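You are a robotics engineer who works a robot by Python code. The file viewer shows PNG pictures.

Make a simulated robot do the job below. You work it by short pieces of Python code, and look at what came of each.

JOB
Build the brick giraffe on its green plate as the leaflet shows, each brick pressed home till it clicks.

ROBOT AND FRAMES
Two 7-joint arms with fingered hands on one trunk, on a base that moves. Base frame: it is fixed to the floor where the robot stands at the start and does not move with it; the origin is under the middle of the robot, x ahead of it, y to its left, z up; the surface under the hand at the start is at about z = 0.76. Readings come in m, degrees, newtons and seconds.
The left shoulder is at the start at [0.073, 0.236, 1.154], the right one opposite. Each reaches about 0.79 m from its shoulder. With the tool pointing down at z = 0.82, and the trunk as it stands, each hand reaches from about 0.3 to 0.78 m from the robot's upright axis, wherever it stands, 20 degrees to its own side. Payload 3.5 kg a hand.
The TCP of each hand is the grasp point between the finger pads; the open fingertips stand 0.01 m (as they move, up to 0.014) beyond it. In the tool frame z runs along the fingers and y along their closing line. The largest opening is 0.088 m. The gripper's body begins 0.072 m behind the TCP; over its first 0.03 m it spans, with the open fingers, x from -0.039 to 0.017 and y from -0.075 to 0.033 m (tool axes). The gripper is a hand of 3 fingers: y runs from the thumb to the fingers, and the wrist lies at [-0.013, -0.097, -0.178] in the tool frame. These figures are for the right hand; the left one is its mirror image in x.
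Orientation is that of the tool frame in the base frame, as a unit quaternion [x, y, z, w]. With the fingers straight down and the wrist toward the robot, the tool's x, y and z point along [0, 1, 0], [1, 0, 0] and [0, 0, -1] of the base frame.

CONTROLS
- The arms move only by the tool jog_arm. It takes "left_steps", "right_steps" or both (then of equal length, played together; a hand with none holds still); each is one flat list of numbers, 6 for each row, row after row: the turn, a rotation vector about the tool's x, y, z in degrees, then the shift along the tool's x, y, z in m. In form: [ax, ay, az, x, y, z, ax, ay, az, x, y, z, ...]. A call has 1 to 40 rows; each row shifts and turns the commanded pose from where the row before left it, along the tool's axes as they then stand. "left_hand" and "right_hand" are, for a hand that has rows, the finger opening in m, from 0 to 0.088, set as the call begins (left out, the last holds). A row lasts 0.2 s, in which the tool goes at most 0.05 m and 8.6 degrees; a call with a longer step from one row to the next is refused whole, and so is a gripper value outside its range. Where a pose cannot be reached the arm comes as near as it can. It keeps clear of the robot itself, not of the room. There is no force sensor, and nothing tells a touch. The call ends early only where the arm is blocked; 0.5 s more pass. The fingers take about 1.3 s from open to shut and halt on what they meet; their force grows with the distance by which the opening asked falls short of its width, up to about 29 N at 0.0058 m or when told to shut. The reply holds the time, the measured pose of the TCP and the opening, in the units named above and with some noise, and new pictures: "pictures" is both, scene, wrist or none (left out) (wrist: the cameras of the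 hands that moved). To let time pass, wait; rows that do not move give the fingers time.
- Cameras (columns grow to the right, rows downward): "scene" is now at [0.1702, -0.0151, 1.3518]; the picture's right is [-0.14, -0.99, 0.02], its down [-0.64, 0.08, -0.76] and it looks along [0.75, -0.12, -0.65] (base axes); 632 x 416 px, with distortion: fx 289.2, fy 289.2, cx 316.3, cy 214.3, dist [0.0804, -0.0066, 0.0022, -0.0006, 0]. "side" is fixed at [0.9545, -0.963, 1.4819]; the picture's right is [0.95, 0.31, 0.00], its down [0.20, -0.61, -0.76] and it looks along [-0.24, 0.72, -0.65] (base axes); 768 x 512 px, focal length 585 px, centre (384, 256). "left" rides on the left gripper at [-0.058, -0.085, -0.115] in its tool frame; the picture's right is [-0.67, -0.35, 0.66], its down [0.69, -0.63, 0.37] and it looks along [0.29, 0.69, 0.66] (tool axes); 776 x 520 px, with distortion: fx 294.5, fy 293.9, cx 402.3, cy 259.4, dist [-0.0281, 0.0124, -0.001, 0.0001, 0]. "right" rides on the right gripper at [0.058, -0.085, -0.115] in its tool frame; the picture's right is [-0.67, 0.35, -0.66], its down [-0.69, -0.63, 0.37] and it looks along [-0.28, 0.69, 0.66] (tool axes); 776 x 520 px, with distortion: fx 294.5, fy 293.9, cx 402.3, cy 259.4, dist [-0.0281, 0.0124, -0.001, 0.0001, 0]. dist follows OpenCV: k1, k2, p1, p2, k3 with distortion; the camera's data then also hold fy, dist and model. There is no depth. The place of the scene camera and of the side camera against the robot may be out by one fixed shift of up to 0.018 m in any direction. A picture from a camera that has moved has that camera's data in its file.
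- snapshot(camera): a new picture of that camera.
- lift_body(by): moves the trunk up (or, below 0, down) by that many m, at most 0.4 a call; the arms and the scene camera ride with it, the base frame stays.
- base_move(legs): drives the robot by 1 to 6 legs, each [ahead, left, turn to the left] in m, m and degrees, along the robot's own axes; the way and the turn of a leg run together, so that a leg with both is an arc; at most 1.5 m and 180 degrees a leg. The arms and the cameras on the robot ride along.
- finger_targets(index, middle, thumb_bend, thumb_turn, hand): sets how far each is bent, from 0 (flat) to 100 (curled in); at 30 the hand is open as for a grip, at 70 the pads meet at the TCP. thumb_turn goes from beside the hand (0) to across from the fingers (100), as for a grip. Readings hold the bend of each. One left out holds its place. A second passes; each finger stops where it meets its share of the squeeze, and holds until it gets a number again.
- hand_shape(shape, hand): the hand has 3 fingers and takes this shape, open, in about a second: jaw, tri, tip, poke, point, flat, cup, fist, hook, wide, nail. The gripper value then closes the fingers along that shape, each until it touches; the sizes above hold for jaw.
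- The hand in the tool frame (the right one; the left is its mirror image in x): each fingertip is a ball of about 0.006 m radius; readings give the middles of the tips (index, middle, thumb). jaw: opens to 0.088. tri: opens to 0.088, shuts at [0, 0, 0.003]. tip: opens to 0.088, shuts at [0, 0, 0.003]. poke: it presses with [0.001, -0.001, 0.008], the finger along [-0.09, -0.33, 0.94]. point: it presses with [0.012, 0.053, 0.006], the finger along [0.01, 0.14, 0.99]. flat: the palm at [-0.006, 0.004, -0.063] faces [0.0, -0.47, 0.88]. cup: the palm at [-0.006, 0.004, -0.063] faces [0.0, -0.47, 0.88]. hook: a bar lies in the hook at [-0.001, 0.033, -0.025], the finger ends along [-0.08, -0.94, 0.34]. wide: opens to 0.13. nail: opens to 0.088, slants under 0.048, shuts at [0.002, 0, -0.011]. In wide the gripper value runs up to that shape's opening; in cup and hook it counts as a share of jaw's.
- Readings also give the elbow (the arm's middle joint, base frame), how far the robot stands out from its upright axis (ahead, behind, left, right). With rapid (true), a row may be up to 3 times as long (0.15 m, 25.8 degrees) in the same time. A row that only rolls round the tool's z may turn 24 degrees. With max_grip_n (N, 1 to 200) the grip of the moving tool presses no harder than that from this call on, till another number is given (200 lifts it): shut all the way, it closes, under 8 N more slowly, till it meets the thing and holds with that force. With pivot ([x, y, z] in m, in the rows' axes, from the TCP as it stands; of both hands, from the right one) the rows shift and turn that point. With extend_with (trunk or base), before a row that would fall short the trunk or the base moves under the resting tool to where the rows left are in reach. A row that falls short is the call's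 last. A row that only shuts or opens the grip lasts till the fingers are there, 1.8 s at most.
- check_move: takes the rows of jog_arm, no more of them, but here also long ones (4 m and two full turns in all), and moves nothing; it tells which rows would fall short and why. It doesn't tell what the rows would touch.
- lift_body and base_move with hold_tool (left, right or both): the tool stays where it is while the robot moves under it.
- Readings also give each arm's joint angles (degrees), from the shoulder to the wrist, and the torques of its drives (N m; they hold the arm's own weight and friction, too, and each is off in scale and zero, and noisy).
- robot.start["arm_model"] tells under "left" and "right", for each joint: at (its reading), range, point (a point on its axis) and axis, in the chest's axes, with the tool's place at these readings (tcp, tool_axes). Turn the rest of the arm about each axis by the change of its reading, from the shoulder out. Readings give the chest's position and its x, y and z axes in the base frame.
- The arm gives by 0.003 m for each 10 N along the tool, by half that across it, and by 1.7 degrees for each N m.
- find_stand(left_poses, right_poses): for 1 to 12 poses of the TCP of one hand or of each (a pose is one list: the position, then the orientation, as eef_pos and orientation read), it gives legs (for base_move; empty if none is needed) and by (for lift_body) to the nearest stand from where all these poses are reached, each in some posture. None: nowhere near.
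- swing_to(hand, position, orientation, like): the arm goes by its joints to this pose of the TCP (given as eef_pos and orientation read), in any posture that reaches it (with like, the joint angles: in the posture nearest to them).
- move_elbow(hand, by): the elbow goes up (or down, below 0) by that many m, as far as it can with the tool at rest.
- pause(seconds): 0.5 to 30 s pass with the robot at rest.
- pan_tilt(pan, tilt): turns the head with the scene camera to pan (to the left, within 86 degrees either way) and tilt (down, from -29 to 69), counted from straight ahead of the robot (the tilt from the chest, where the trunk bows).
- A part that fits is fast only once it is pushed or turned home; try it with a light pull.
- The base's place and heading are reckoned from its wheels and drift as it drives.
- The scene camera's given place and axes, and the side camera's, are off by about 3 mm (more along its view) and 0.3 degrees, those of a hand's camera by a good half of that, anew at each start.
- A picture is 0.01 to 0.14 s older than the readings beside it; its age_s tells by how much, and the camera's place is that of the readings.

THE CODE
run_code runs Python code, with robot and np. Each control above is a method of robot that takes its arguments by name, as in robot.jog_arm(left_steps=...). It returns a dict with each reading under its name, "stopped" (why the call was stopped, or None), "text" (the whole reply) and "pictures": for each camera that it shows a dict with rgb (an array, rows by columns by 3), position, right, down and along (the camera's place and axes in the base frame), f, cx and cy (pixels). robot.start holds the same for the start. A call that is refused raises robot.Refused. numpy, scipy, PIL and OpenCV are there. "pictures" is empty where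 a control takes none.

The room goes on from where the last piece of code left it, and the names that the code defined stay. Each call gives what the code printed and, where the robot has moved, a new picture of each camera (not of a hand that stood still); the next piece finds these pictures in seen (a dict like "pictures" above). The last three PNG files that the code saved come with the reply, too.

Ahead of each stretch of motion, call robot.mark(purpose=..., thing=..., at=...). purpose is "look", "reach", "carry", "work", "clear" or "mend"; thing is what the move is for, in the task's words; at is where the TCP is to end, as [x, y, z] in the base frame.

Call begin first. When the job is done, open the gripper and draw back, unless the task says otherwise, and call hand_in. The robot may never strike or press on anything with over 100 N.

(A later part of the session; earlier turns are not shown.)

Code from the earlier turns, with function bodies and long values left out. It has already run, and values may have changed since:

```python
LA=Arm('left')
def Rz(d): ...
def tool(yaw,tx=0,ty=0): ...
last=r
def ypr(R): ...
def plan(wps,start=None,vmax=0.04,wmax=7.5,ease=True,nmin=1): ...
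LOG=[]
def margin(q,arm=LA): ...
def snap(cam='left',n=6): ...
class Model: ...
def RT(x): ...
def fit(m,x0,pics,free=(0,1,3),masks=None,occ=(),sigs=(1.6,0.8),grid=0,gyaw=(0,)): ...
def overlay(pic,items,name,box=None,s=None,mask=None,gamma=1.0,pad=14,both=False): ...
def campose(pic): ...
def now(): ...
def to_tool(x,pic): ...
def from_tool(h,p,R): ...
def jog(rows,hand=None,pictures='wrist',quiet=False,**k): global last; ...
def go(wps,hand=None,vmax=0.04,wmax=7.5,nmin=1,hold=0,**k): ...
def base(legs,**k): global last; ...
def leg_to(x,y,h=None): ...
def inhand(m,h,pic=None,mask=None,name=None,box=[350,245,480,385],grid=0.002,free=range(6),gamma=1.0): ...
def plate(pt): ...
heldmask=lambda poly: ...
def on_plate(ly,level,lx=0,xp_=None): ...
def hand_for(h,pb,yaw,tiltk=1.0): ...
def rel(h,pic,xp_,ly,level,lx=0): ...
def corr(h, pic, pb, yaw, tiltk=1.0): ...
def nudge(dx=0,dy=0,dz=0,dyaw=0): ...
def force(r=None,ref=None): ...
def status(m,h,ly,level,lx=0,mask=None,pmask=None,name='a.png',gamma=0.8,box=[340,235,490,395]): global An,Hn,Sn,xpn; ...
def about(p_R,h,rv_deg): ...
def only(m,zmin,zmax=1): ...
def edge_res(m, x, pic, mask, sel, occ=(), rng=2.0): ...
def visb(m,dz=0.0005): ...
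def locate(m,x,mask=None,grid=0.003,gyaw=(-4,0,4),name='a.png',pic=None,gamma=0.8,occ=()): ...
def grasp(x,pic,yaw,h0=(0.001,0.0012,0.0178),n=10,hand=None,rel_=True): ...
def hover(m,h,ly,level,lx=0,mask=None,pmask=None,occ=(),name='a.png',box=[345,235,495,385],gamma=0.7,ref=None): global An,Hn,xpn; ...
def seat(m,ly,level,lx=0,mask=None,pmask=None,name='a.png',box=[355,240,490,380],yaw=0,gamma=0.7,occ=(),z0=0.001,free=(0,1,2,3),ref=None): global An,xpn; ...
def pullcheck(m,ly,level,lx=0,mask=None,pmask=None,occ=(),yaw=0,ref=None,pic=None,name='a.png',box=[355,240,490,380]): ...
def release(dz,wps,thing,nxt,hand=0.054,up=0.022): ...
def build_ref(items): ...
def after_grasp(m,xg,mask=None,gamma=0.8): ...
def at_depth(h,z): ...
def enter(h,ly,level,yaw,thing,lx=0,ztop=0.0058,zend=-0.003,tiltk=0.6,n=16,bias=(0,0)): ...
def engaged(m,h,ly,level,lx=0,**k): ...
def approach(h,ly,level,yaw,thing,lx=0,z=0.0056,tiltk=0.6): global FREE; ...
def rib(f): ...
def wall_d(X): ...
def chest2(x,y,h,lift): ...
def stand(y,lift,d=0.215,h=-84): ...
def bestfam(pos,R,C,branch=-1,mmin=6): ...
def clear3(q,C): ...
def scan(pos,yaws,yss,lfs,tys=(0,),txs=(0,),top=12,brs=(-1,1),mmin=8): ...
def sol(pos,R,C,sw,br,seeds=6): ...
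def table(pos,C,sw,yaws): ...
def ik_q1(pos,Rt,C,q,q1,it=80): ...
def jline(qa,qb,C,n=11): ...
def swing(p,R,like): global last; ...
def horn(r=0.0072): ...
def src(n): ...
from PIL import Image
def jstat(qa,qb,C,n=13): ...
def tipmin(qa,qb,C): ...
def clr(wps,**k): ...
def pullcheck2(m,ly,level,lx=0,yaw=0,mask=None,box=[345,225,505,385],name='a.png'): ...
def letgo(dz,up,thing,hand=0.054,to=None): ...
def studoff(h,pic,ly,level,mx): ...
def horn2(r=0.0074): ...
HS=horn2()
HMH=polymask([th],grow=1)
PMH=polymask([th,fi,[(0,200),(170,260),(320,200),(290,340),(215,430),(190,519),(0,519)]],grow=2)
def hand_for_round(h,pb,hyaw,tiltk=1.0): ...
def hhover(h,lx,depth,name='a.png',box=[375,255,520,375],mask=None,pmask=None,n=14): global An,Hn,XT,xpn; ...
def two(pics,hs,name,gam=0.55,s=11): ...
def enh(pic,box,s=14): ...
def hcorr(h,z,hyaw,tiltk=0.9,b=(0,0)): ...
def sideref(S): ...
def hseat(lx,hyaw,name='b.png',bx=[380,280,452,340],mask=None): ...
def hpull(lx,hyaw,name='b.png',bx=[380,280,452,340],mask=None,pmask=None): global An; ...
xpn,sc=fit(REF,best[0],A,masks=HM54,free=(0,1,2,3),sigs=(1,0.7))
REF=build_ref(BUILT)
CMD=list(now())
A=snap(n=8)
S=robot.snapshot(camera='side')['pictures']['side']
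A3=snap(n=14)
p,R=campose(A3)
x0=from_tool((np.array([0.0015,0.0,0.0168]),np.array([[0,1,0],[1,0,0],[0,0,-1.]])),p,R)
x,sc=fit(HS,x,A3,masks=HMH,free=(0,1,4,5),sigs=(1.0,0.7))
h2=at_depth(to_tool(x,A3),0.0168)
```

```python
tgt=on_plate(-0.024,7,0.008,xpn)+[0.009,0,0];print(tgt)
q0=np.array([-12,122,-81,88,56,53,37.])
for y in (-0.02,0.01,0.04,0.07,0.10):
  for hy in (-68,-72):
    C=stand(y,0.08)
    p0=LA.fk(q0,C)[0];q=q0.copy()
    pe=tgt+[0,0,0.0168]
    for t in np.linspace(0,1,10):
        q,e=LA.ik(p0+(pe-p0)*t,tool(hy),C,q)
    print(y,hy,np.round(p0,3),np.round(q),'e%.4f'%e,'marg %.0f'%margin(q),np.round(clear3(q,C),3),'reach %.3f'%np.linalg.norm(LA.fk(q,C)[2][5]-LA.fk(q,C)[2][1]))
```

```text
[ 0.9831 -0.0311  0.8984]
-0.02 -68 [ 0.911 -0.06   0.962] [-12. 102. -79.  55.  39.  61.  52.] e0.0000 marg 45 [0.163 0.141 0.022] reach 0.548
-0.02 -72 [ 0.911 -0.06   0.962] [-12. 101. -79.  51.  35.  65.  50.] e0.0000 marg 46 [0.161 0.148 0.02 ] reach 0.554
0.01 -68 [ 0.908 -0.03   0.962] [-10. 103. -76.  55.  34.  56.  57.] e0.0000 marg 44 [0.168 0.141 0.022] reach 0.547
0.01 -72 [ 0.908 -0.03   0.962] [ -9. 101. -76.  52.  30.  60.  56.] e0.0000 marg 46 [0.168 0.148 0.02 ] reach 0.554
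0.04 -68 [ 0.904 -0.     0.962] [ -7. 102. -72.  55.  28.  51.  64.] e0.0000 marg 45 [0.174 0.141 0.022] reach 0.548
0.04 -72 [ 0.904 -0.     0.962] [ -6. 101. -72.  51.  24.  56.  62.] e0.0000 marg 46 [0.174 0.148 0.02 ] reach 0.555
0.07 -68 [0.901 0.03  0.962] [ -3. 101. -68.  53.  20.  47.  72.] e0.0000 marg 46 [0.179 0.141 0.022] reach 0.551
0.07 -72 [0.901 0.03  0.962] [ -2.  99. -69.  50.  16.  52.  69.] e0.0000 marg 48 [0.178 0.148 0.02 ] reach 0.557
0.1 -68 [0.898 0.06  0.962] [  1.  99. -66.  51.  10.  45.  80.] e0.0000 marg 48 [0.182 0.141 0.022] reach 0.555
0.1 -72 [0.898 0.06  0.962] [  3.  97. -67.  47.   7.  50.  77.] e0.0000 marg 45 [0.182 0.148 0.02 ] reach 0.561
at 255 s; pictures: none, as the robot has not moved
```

```python
robot.mark(purpose="carry",thing="second brown horn brick",at=[0.975,-0.031,0.915])
r=go([(np.r_[CMD[0][:2],0.96],CMD[1])],vmax=0.04)
if not r['stopped'] and r['left_grip_width']>0.004:
    leg=leg_to(0.181,0.005,-84);print(leg)
    r=base([leg]);CMD=list(now());print(CMD[0],ypr(CMD[1]))
    A4=snap(n=14)
    xb=from_tool(h2,*campose(A4))
    xq,sc=fit(REF,xpn,A4,masks=PMH,free=(0,1,3),grid=0.014,sigs=(1.8,1.0,0.7));print(xq,sc)
    overlay(A4,[(REF,xq),(HS,xb)],'a.png',both=True,gamma=0.6,mask=HMH)
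```

```text
t 256.4 stop None p [ 0.9326 -0.3808  0.9595] ypr [-67.85   0.25  -0.07] w 0.0087 
 q [-13.2, 121.9, -80.3, 88.3, 56.2, 53.5, 36.6] elb [0.7275, -0.3328, 1.3608] 
 tq [0.72, 12.27, -1.27, -3.75, 0.22, 0.28, 0.2] tips [[-0.0062, 0.0099, 0.0032], [0.0093, 0.0074, 0.0036], [-0.0012, -0.0121, 0.0018]] 
 base [0.2164, -0.3397, -83.9] chest [0.215, -0.3282, 1.2288]
 cam-pose [ 0.9337 -0.3823  0.9607] [-67.95   0.14   0.07] | err mm [-0.3 -1.8  0.7] deg [ 0.16 -0.01  0.05] sw -8
[-0.3465111971227864, 0.0011272747521161232, -0.09999999999999432]
t 258.8 stop None p [ 0.9002 -0.0468  0.9576] ypr [-67.99   0.36  -0.05] w 0.0087 
 q [-13.2, 121.8, -80.2, 88.2, 56.1, 53.5, 36.7] elb [0.6952, 0.0047, 1.36] 
 tq [0.77, 13.19, -1.36, -3.46, 0.25, 0.22, 0.2] tips [[-0.0062, 0.0099, 0.0032], [0.0093, 0.0074, 0.0036], [-0.0012, -0.0121, 0.0018]] 
 base [0.1788, 0.0005, -84.0] chest [0.1823, 0.0089, 1.2293]
[ 0.9012 -0.0471  0.96  ] [-68.1234   0.271   -0.0334]
[ 0.9621 -0.0098  0.758  13.3536  0.      0.    ] 0.8145016711654002
at 259 s; pictures: scene, right, left, side, a.png
```

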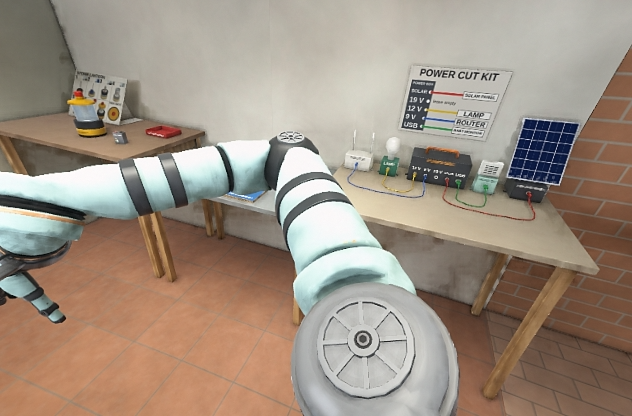

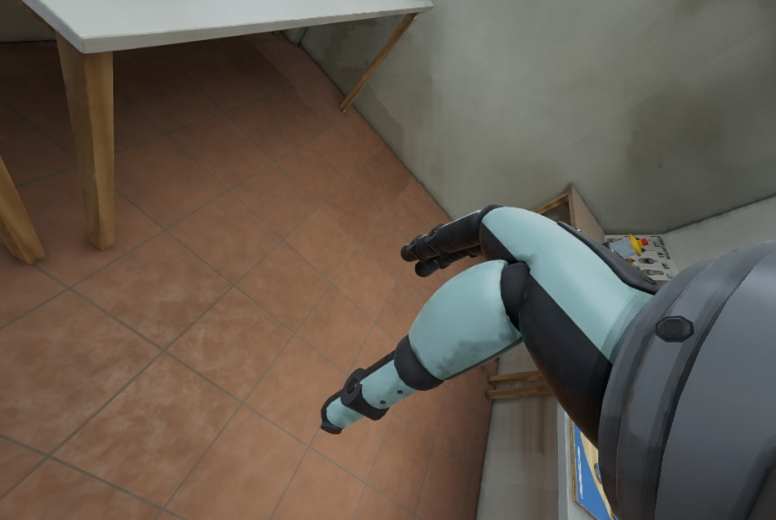

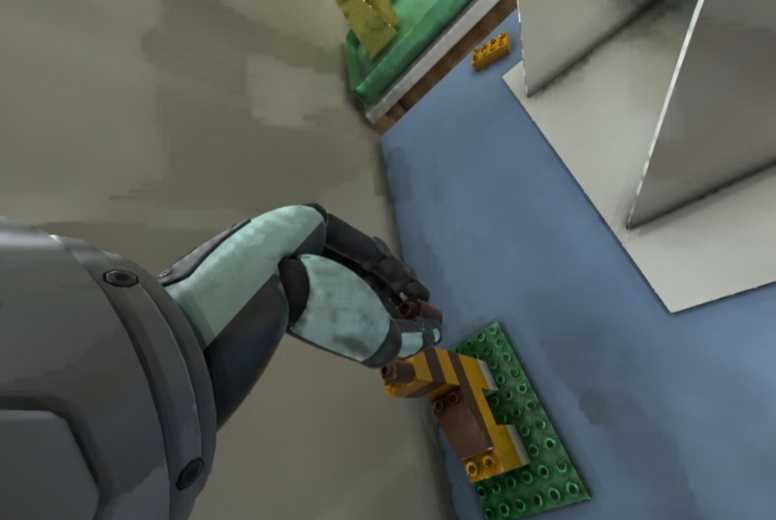

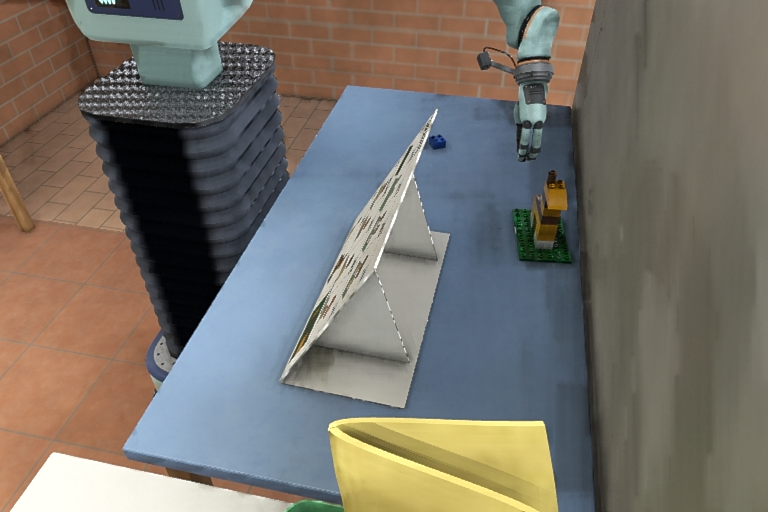

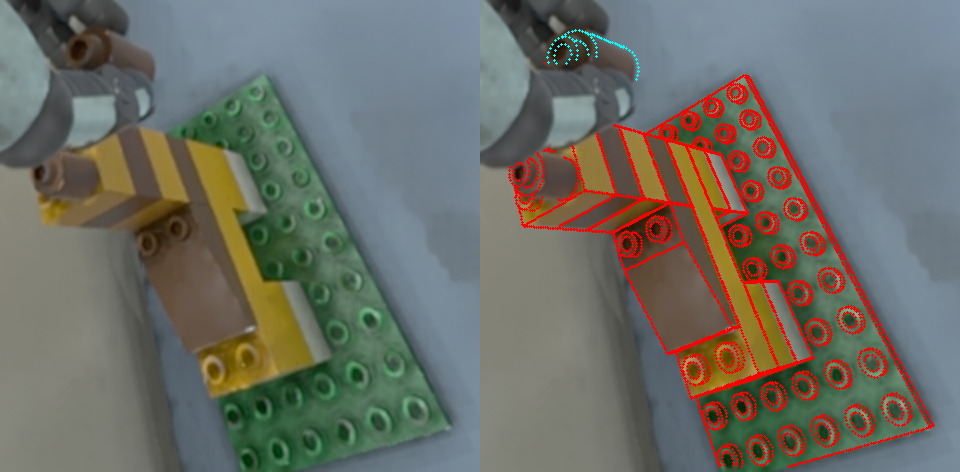

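```python
A4=snap(n=24)
xq,sc=fit(REF,xq,A4,masks=PMH,free=(0,1,2,3),sigs=(1.0,0.7));print(xq,sc)
xb=from_tool(h2,*campose(A4))
x,sc=fit(HS,xb,A4,masks=HMH,free=(0,1),grid=0.003,sigs=(1.2,0.7));print(x,sc)
x,sc=fit(HS,x,A4,masks=HMH,free=(0,1,4,5),sigs=(1.0,0.7));print(x,sc)
h2b=at_depth(to_tool(x,A4),0.0168);print(np.round(h2b[0]*1e3,2),np.round(np.degrees(h2b[1][:2,2]),1))
x2,sc=fit(HS,x,A4,masks=HMH,free=(0,1,2,4,5),sigs=(1.0,0.7));print(x2,sc,np.round(to_tool(x2,A4)[0]*1e3,2),np.round(np.degrees(to_tool(x2,A4)[1][:2,2]),1))
overlay(A4,[(HS,x)],'a.png',box=[375,255,470,360],both=True,gamma=0.6,mask=HMH)
Image.fromarray(np.hstack([enh(A3,[375,270,460,360],7),enh(A4,[375,270,460,360],7)])).save('c.png')
```

```text
[ 0.9615 -0.0098  0.7594 13.3214  0.      0.    ] 0.8282633948958917
[  0.9022  -0.0493   0.9432 -68.1218  -2.0558  -0.5308] 0.6858141400627997
[  0.9019  -0.0474   0.9432 -68.1218   3.6043   1.28  ] 0.7597274141474248
[ 0.48  0.63 16.8 ] [-1.3  3.3]
[  0.9019  -0.0474   0.9432 -68.1218   3.5968   1.2817] 0.7597188408642684 [ 0.47  0.62 16.78] [-1.3  3.3]
at 259 s; pictures: a.png, c.png
```

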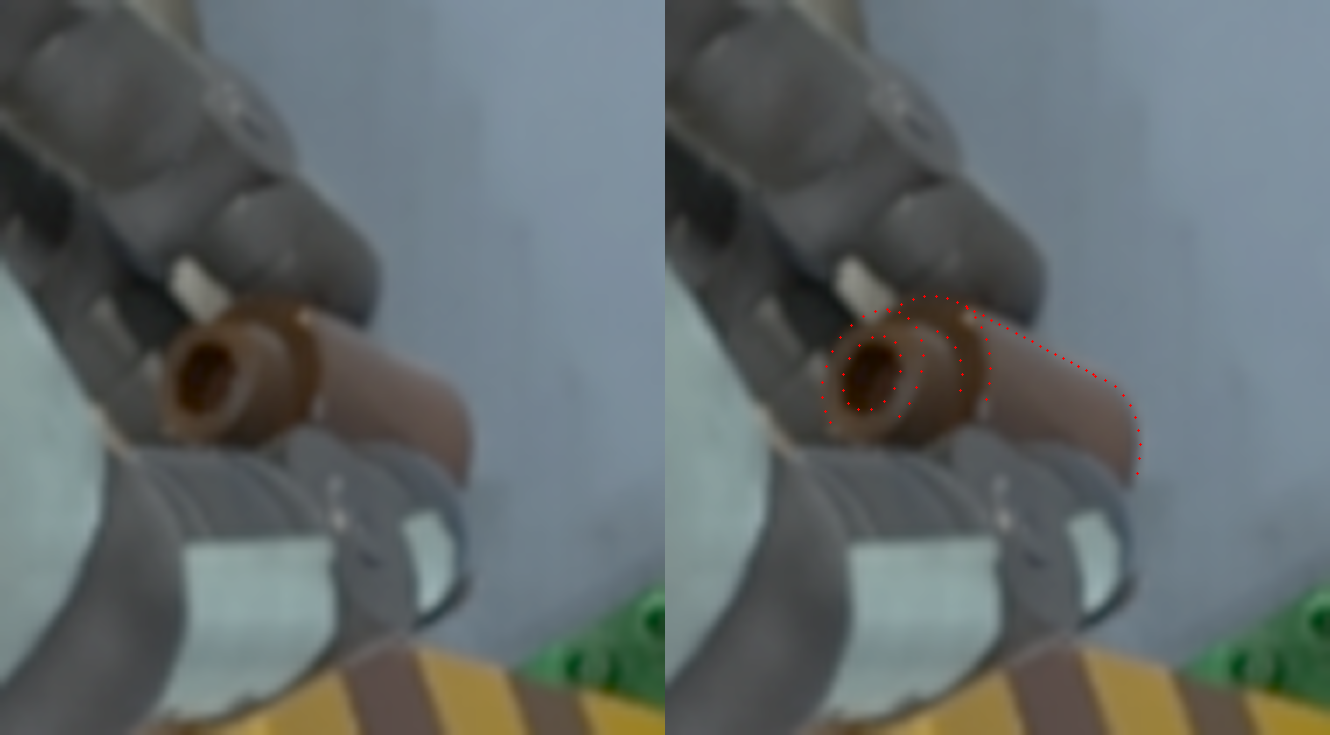

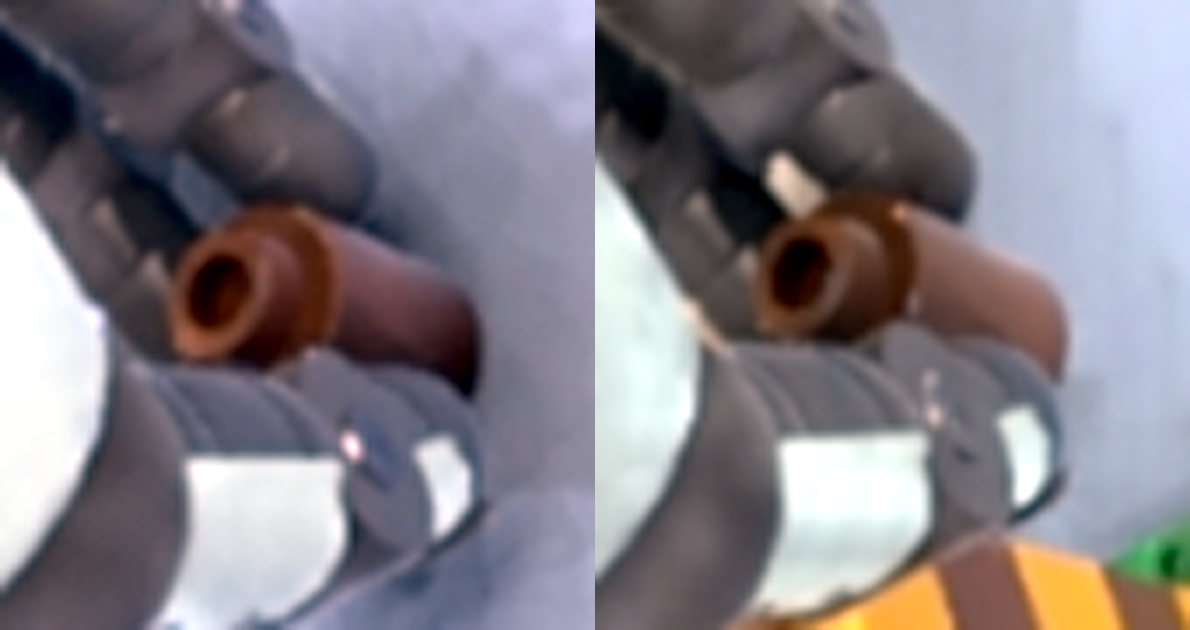

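```python
for P_,hh in ((A3,h2),(A4,h2b)):
    for d in (0.0148,0.0158,0.0168,0.0178,0.0188):
        xb=from_tool(at_depth(hh,d),*campose(P_))
        xx,sc=fit(HS,xb,P_,masks=HMH,free=(0,1,4,5),sigs=(0.7,));t_=to_tool(xx,P_)
        print(d,'%.4f'%sc,np.round(t_[0]*1e3,2),np.round(np.degrees(t_[1][:2,2]),1))
xpn=xq.copy();xp=xq.copy()
XT=on_plate(-0.024,7,0.008,xpn)-[0,0,0.0006];print(XT)
hh=at_depth(h2b,0.0163);HY=-66
def hp(z,b=(0,0),k=0.6): return hand_for_round(hh,XT+[0,0,z]+Rz(xp[3])@[b[0]*1e-3,b[1]*1e-3,0],HY,k)
w1=hp(0.040,(-4,0));w2=hp(0.028,(4,0));w3=hp(0.013,(4,0))
print(w1[0],w2[0],w3[0],ypr(w3[1]))
c,pp=clr([w1,w2,w3],vmax=0.02);print(np.round(pp-XT,4))
```

```text
0.0148 0.7409 [-1.04 -0.62 14.8 ] [-0.2 -3. ]
0.0158 0.7430 [-0.71  0.01 15.8 ] [ 0.2 -2.6]
0.0168 0.7443 [-0.33  0.67 16.8 ] [ 0.5 -2.3]
0.0178 0.7413 [ 0.14  1.48 17.8 ] [ 0.5 -2.4]
0.0188 0.7420 [ 0.49  2.12 18.8 ] [ 0.9 -2.1]
0.0148 0.7524 [-0.32 -0.64 14.8 ] [-1.6  2.4]
0.0158 0.7571 [ 0.1  -0.03 15.8 ] [-1.6  2.9]
0.0168 0.7597 [ 0.48  0.63 16.8 ] [-1.3  3.3]
0.0178 0.7579 [ 0.83  1.28 17.8 ] [-0.8  3.7]
0.0188 0.7552 [ 1.23  2.   18.8 ] [-0.4  3.9]
[ 0.9748 -0.0313  0.8992]
[ 0.9705 -0.0314  0.9555] [ 0.9783 -0.0296  0.9435] [ 0.9783 -0.0296  0.9285] [-65.9862  -1.9996  -0.7887]
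clear [0.157 0.083 0.018] margin 25 end q [-13. 104. -77.  56.  41.  60.  53.] 7
[[-0.0735 -0.0158  0.0607]
 [-0.0643 -0.0137  0.0607]
 [-0.0476 -0.01    0.0604]
 [-0.0308 -0.0062  0.0597]
 [-0.0141 -0.0024  0.058 ]
 [ 0.0007  0.001   0.0518]
 [ 0.0035  0.0017  0.0353]
 [ 0.0035  0.0017  0.0293]]
at 259 s; pictures: none, as the robot has not moved
```

```python
hh=at_depth(h2b,0.0165)
w1=hp(0.040,(-3,0));w2=hp(0.028,(4,0));w3=hp(0.012,(3.5,0))
robot.mark(purpose="carry",thing="second brown horn brick",at=list(map(float,w3[0])))
r=go([w1,w2,w3],vmax=0.02)
FREE=last
xx=hhover(hh,0.008,0.0165,n=20)
```

```text
t 260.7 stop None p [ 0.9763 -0.0267  0.9265] ypr [-66.09  -2.2   -0.7 ] w 0.0087 
 q [-13.4, 104.3, -77.9, 57.4, 42.3, 60.2, 51.4] elb [0.7186, 0.0359, 1.2781] 
 tq [0.68, 14.45, -0.79, -4.23, 0.31, 0.15, 0.17] tips [[-0.0062, 0.0099, 0.0032], [0.0093, 0.0074, 0.0036], [-0.0012, -0.0121, 0.0018]] 
 base [0.1788, 0.0003, -84.0] chest [0.184, 0.0119, 1.2291]
 cam-pose [ 0.9766 -0.0276  0.9278] [-66.14  -2.24  -0.71] | err mm [-1.   2.1  0.1] deg [-0.19 -0.17 -0.15] sw -5
plate [ 0.9611 -0.0099  0.7589 13.2187] 0.779
head vs plate [ 0.18 -0.68 -1.33] 0.712
head vs plate (z -0.6) [-0.04 -0.29 -0.6 ] 0.712
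in hand [ 0.91  0.15 16.5 ] axis in tool [-1.3  3.6] 0.647
foot offset [ 3.93  2.86 12.64] lean deg [-0.3 -1.5]
per mm deeper [ 0.57 -0.61 -1.  ]
tips [[-0.0062, 0.0099, 0.0032], [0.0093, 0.0074, 0.0036], [-0.0012, -0.0121, 0.0018]]
at 261 s; pictures: scene, left, side, a.png
```

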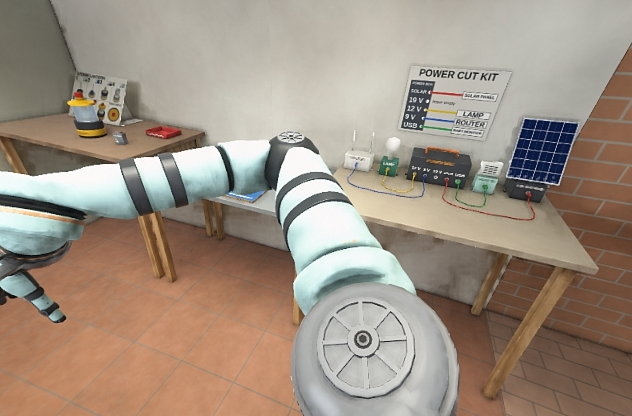

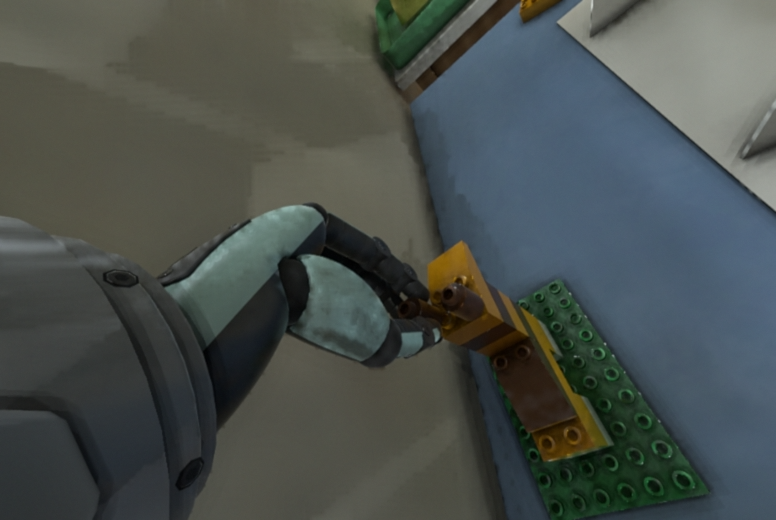

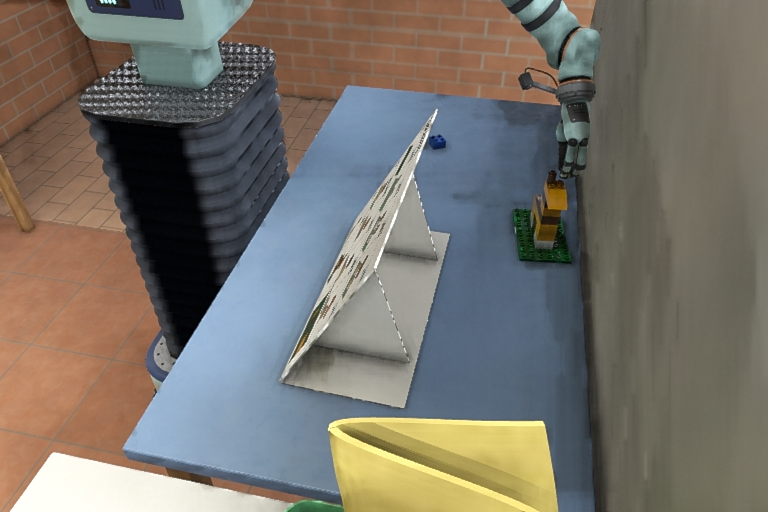

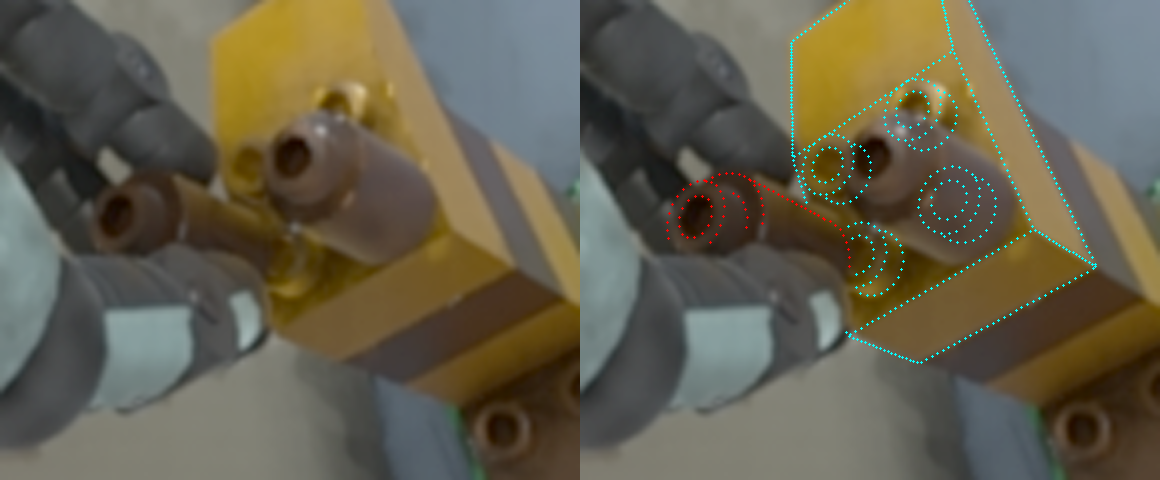

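```python
An=snap(n=40)
Rp=RT(xpn)[0]
x1=np.r_[XT+Rp@[-0.016,0,0],HY,0,0]
xb=from_tool(hh,*campose(An))
a,sc=fit(HS,x1,An,masks=PMH,free=(0,1),sigs=(1.0,0.7));print('horn1 vs expected',np.round(Rp.T@(a-x1)[:3]*1e3,2),sc)
b,sc=fit(HS,a,An,masks=PMH,free=(0,1,4,5),sigs=(1.0,0.7));print('horn1 lean',np.round(Rp.T@(b-x1)[:3]*1e3,2),np.round(np.degrees((Rp.T@RT(b)[0][:,2])[:2]),1),sc)
# same picture patch in A4 and An
Image.fromarray(np.hstack([enh(A4,[385,280,455,345],9),enh(An,[385,280,455,345],9)])).save('c.png')
for nm,P_ in (('A4',A4),('An',An)):
    xb=from_tool(hh,*campose(P_));xx,sc=fit(HS,xb,P_,masks=HMH,free=(0,1),sigs=(1.0,0.7));print(nm,np.round(to_tool(xx,P_)[0]*1e3,2),sc)
overlay(An,[(HS,from_tool(hh,*campose(An))),(HS,a)],'a.png',box=[385,270,495,345],both=True,gamma=0.6,mask=HMH)
S=snap('side',n=30);xs,xh,sh=sideref(S)
Image.fromarray(enh(S,[535,150,595,215],14)).save('b.png')
```

```text
horn1 vs expected [0.01 0.58 0.  ] 0.6923090943347533
horn1 lean [0.01 1.04 0.  ] [-0.3 -1.5] 0.7256296192067928
A4 [ 0.35  0.4  16.5 ] 0.7589826995001843
An [ 0.93  0.2  16.48] 0.6540064703926709
side plate [ 0.9626  0.0034  0.7589 13.5395  0.      0.    ] 0.8022560084980533
head shift [-0.13  2.4   0.  ] 0.8461679763923261
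at 261 s; pictures: c.png, a.png, b.png
```

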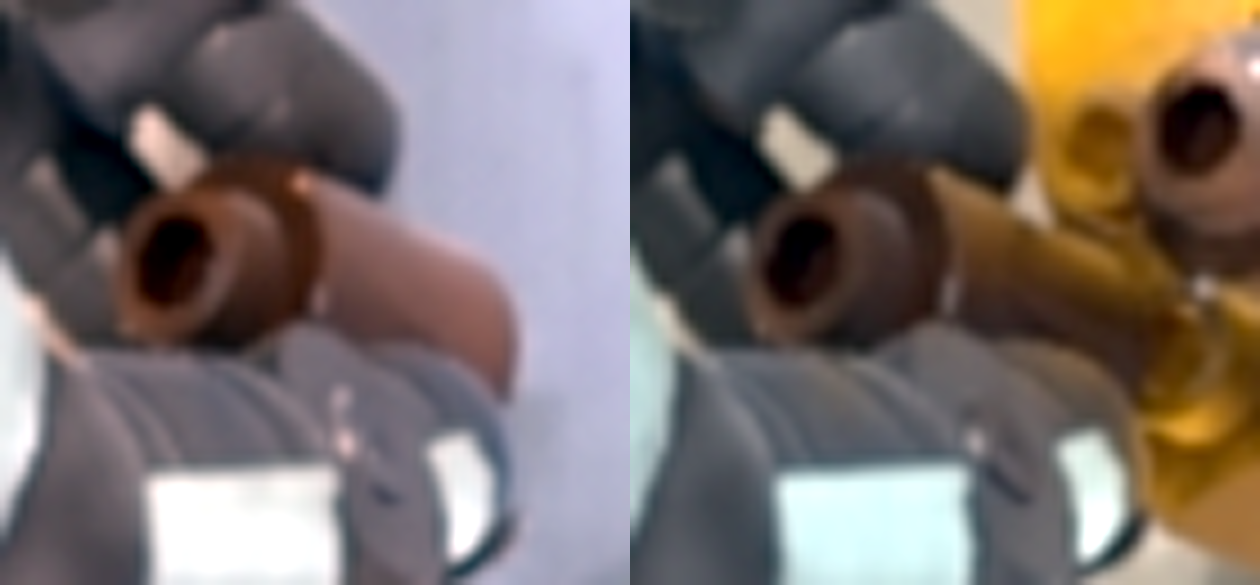

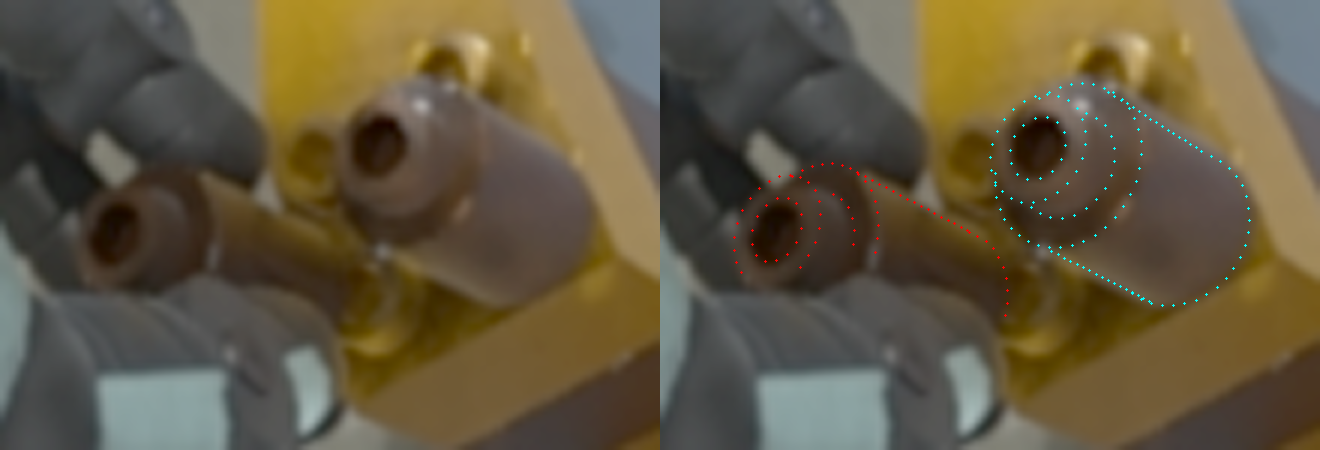

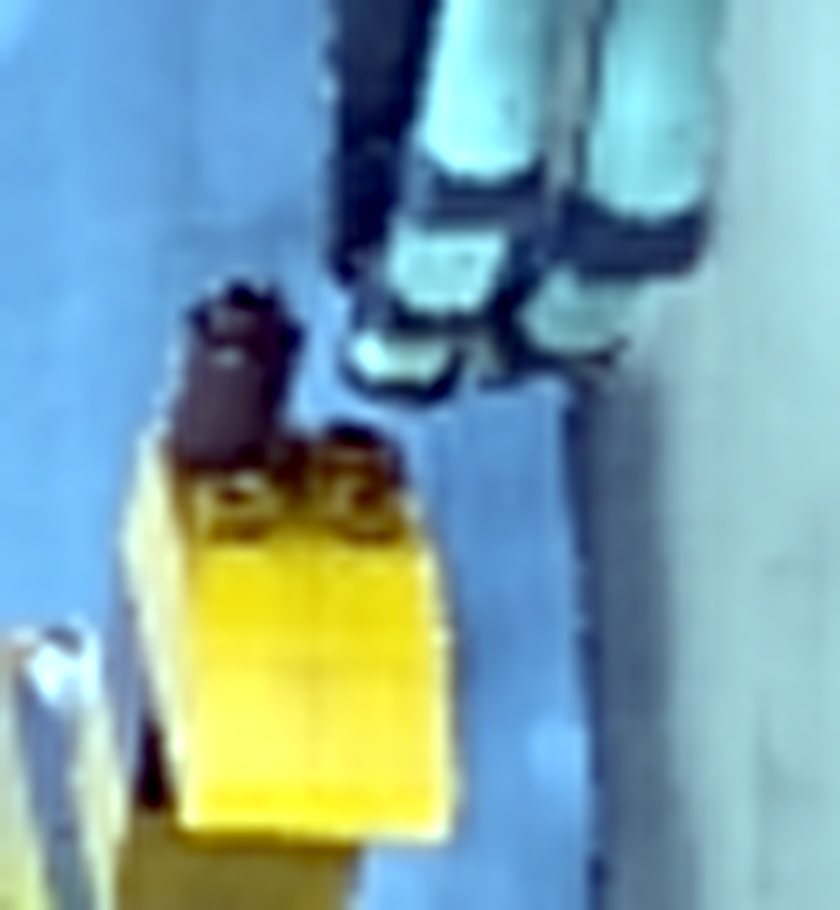

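```python
def foot(P_=None):
    P_=P_ or An;xx=from_tool(hh,*campose(P_));return RT(xpn)[0].T@(xx[:3]-XT)*1e3
f=foot();print(f)
tg=np.array([0.5,0.4,6.3]);d=tg-f;print(d)
w=nudge(*d);robot.mark(purpose="carry",thing="second brown horn brick",at=list(map(float,w[0])))
r=go([w],nmin=2)
xx=hhover(hh,0.008,0.0165,n=30,box=[385,265,500,350]);print('foot',foot())
def h1check():
    Rp=RT(xpn)[0];x1=np.r_[XT+Rp@[-0.016,0,0],HY,0,0]
    a,sc=fit(HS,x1,An,masks=PMH,free=(0,1),sigs=(1.0,0.7));print('horn1 vs expected',np.round(Rp.T@(a-x1)[:3]*1e3,2),sc);return a
a=h1check()
Image.fromarray(np.hstack([enh(A4,[385,280,455,345],9),enh(An,[385,280,455,345],9)])).save('c.png')
```

```text
[ 3.4223  2.4761 12.6553]
[-2.9223 -2.0761 -6.3553]
t 261.6 stop None p [ 0.9739 -0.0289  0.9195] ypr [-66.09  -2.2   -0.7 ] w 0.0087 
 q [-13.1, 103.8, -77.5, 58.0, 42.8, 59.0, 50.9] elb [0.7226, 0.033, 1.2714] 
 tq [0.37, 14.9, -0.86, -4.1, 0.35, 0.21, 0.12] tips [[-0.0062, 0.0099, 0.0032], [0.0093, 0.0074, 0.0036], [-0.0012, -0.0121, 0.0018]] 
 base [0.1788, 0.0003, -84.0] chest [0.1842, 0.0119, 1.2291]
 cam-pose [ 0.9758 -0.0297  0.9217] [-66.12  -2.3   -0.71] | err mm [0.5 2.6 0.3] deg [-0.24 -0.19 -0.13] sw -4
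plate [ 0.9619 -0.0093  0.759  13.3222] 0.801
head vs plate [ 0.65 -1.04 -2.14] 0.720
head vs plate (z -0.6) [ 0.12 -0.26 -0.6 ] 0.720
in hand [-0.45  1.81 16.5 ] axis in tool [ 1.1 -0.9] 0.645
foot offset [ 0.45 -1.38  6.44] lean deg [1.2 3.5]
per mm deeper [ 0.57 -0.63 -1.  ]
tips [[-0.0062, 0.0099, 0.0032], [0.0093, 0.0074, 0.0036], [-0.0012, -0.0121, 0.0018]]
foot [0.9812 0.1096 6.3762]
horn1 vs expected [0.23 0.55 0.  ] 0.7359620785921768
at 262 s; pictures: scene, left, side, a.png, c.png
```

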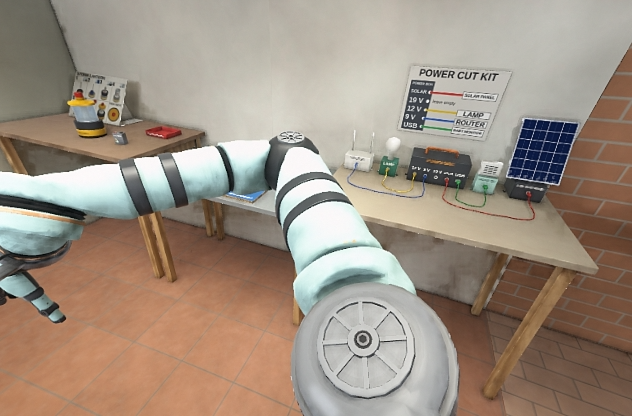

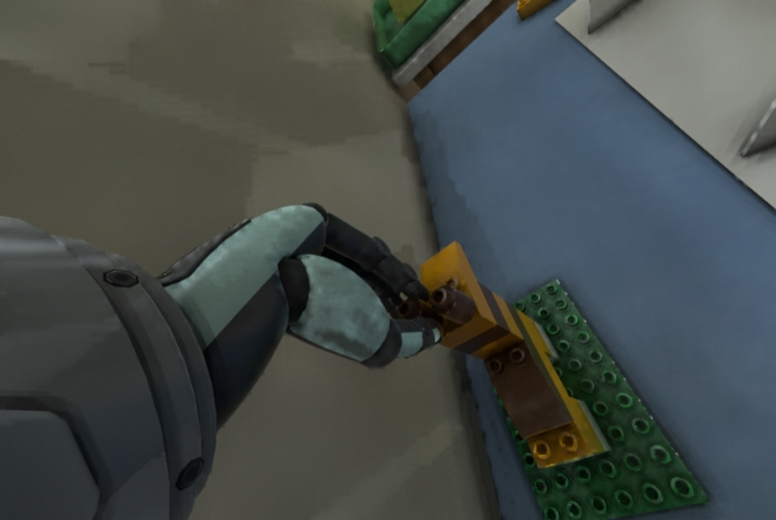

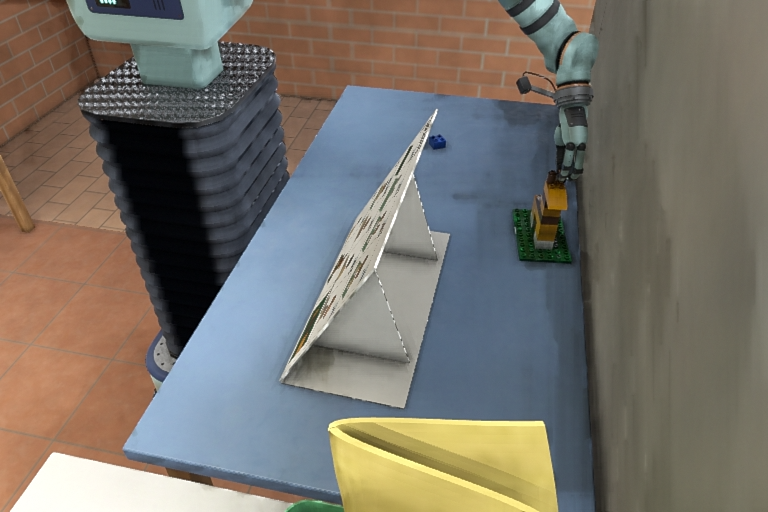

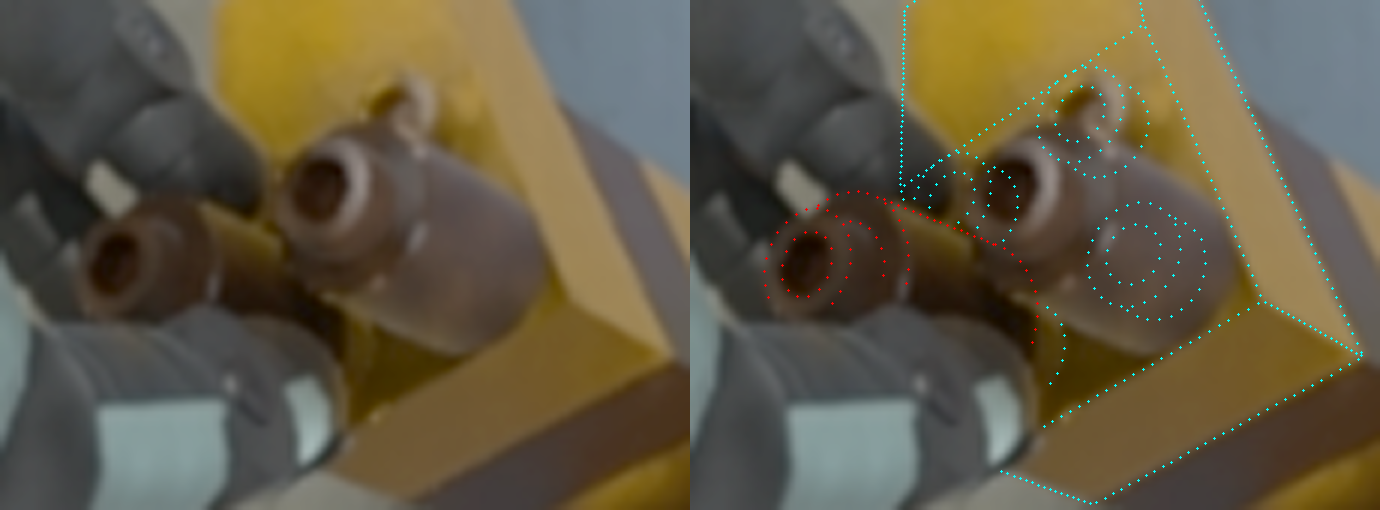

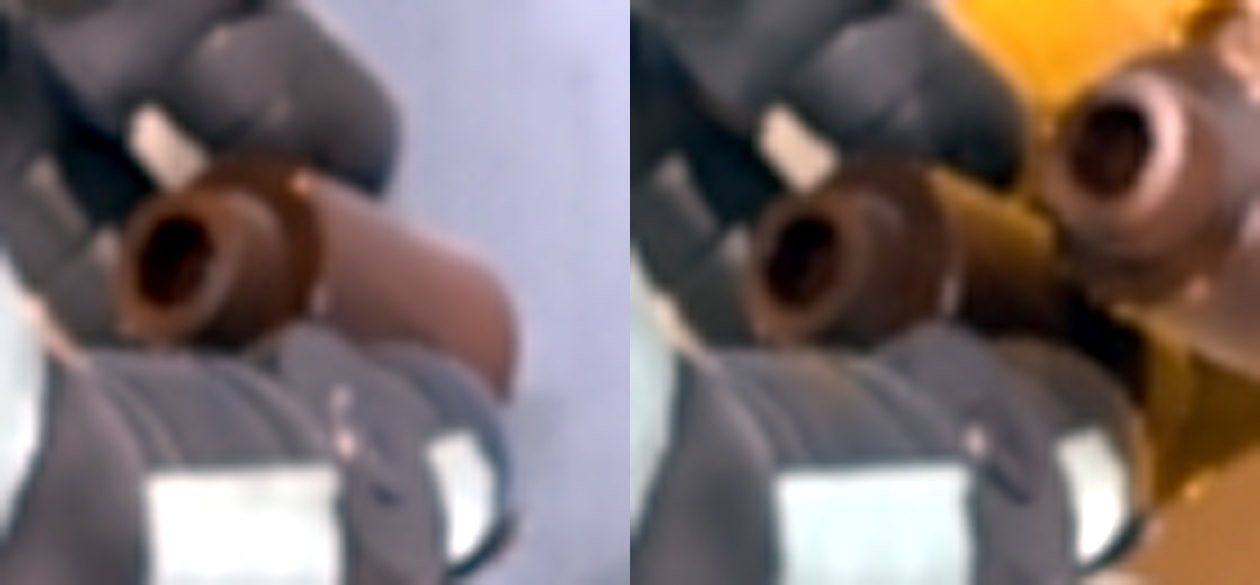

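```python
FREE=last;Apre=An
w1=nudge(-0.85,0.15,-1.0);w2=nudge(-0.85,0.15,-6.5)
robot.mark(purpose="carry",thing="second brown horn brick",at=list(map(float,w2[0])))
rows=np.vstack([plan([w1],start=tuple(CMD))[0],plan([w2],start=w1,nmin=2)[0]])
r=jog(rows);print('force',np.round(force(ref=FREE),1))
xx=hhover(hh,0.008,0.0165,n=30,box=[385,265,500,350]);print('foot if rigid',foot())
a=h1check()
Image.fromarray(np.hstack([enh(Apre,[385,280,465,345],8),enh(An,[385,280,465,345],8)])).save('c.png')
S=snap('side',n=30);Image.fromarray(enh(S,[535,150,595,215],14)).save('b.png')
```

```text
t 262.5 stop None p [ 0.9722 -0.0316  0.9189] ypr [-66.09  -2.35  -0.5 ] w 0.0088 
 q [-12.8, 103.2, -77.3, 57.6, 42.7, 58.5, 51.0] elb [0.7213, 0.0336, 1.269] 
 tq [0.52, 10.16, -0.77, -2.58, -0.39, -0.01, 0.17] tips [[-0.0062, 0.0099, 0.0032], [0.0093, 0.0074, 0.0036], [-0.0012, -0.0121, 0.0018]] 
 base [0.1788, 0.0003, -84.0] chest [0.1819, 0.0099, 1.2292]
 cam-pose [ 0.975  -0.0313  0.9185] [-66.23  -2.35  -0.53] | err mm [0.6 1.  3.7] deg [-0.22 -0.37 -0.23] sw -3
force [-1.9  1.9 10.3]
plate [ 0.9625 -0.0102  0.7582 13.1675] 0.801
head vs plate [ 0.25 -0.67 -1.27] 0.748
head vs plate (z -0.6) [-0.03 -0.32 -0.6 ] 0.747
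in hand [-0.31  2.26 16.5 ] axis in tool [3.  2.5] 0.616
foot offset [-0.53 -2.06  4.17] lean deg [3.5 0.5]
per mm deeper [ 0.57 -0.63 -1.  ]
tips [[-0.0062, 0.0099, 0.0032], [0.0093, 0.0074, 0.0036], [-0.0012, -0.0121, 0.0018]]
foot if rigid [-0.2209 -0.1506  4.091 ]
horn1 vs expected [0.26 0.55 0.  ] 0.7355278876676361
at 262 s; pictures: scene, side, a.png, c.png, b.png
```

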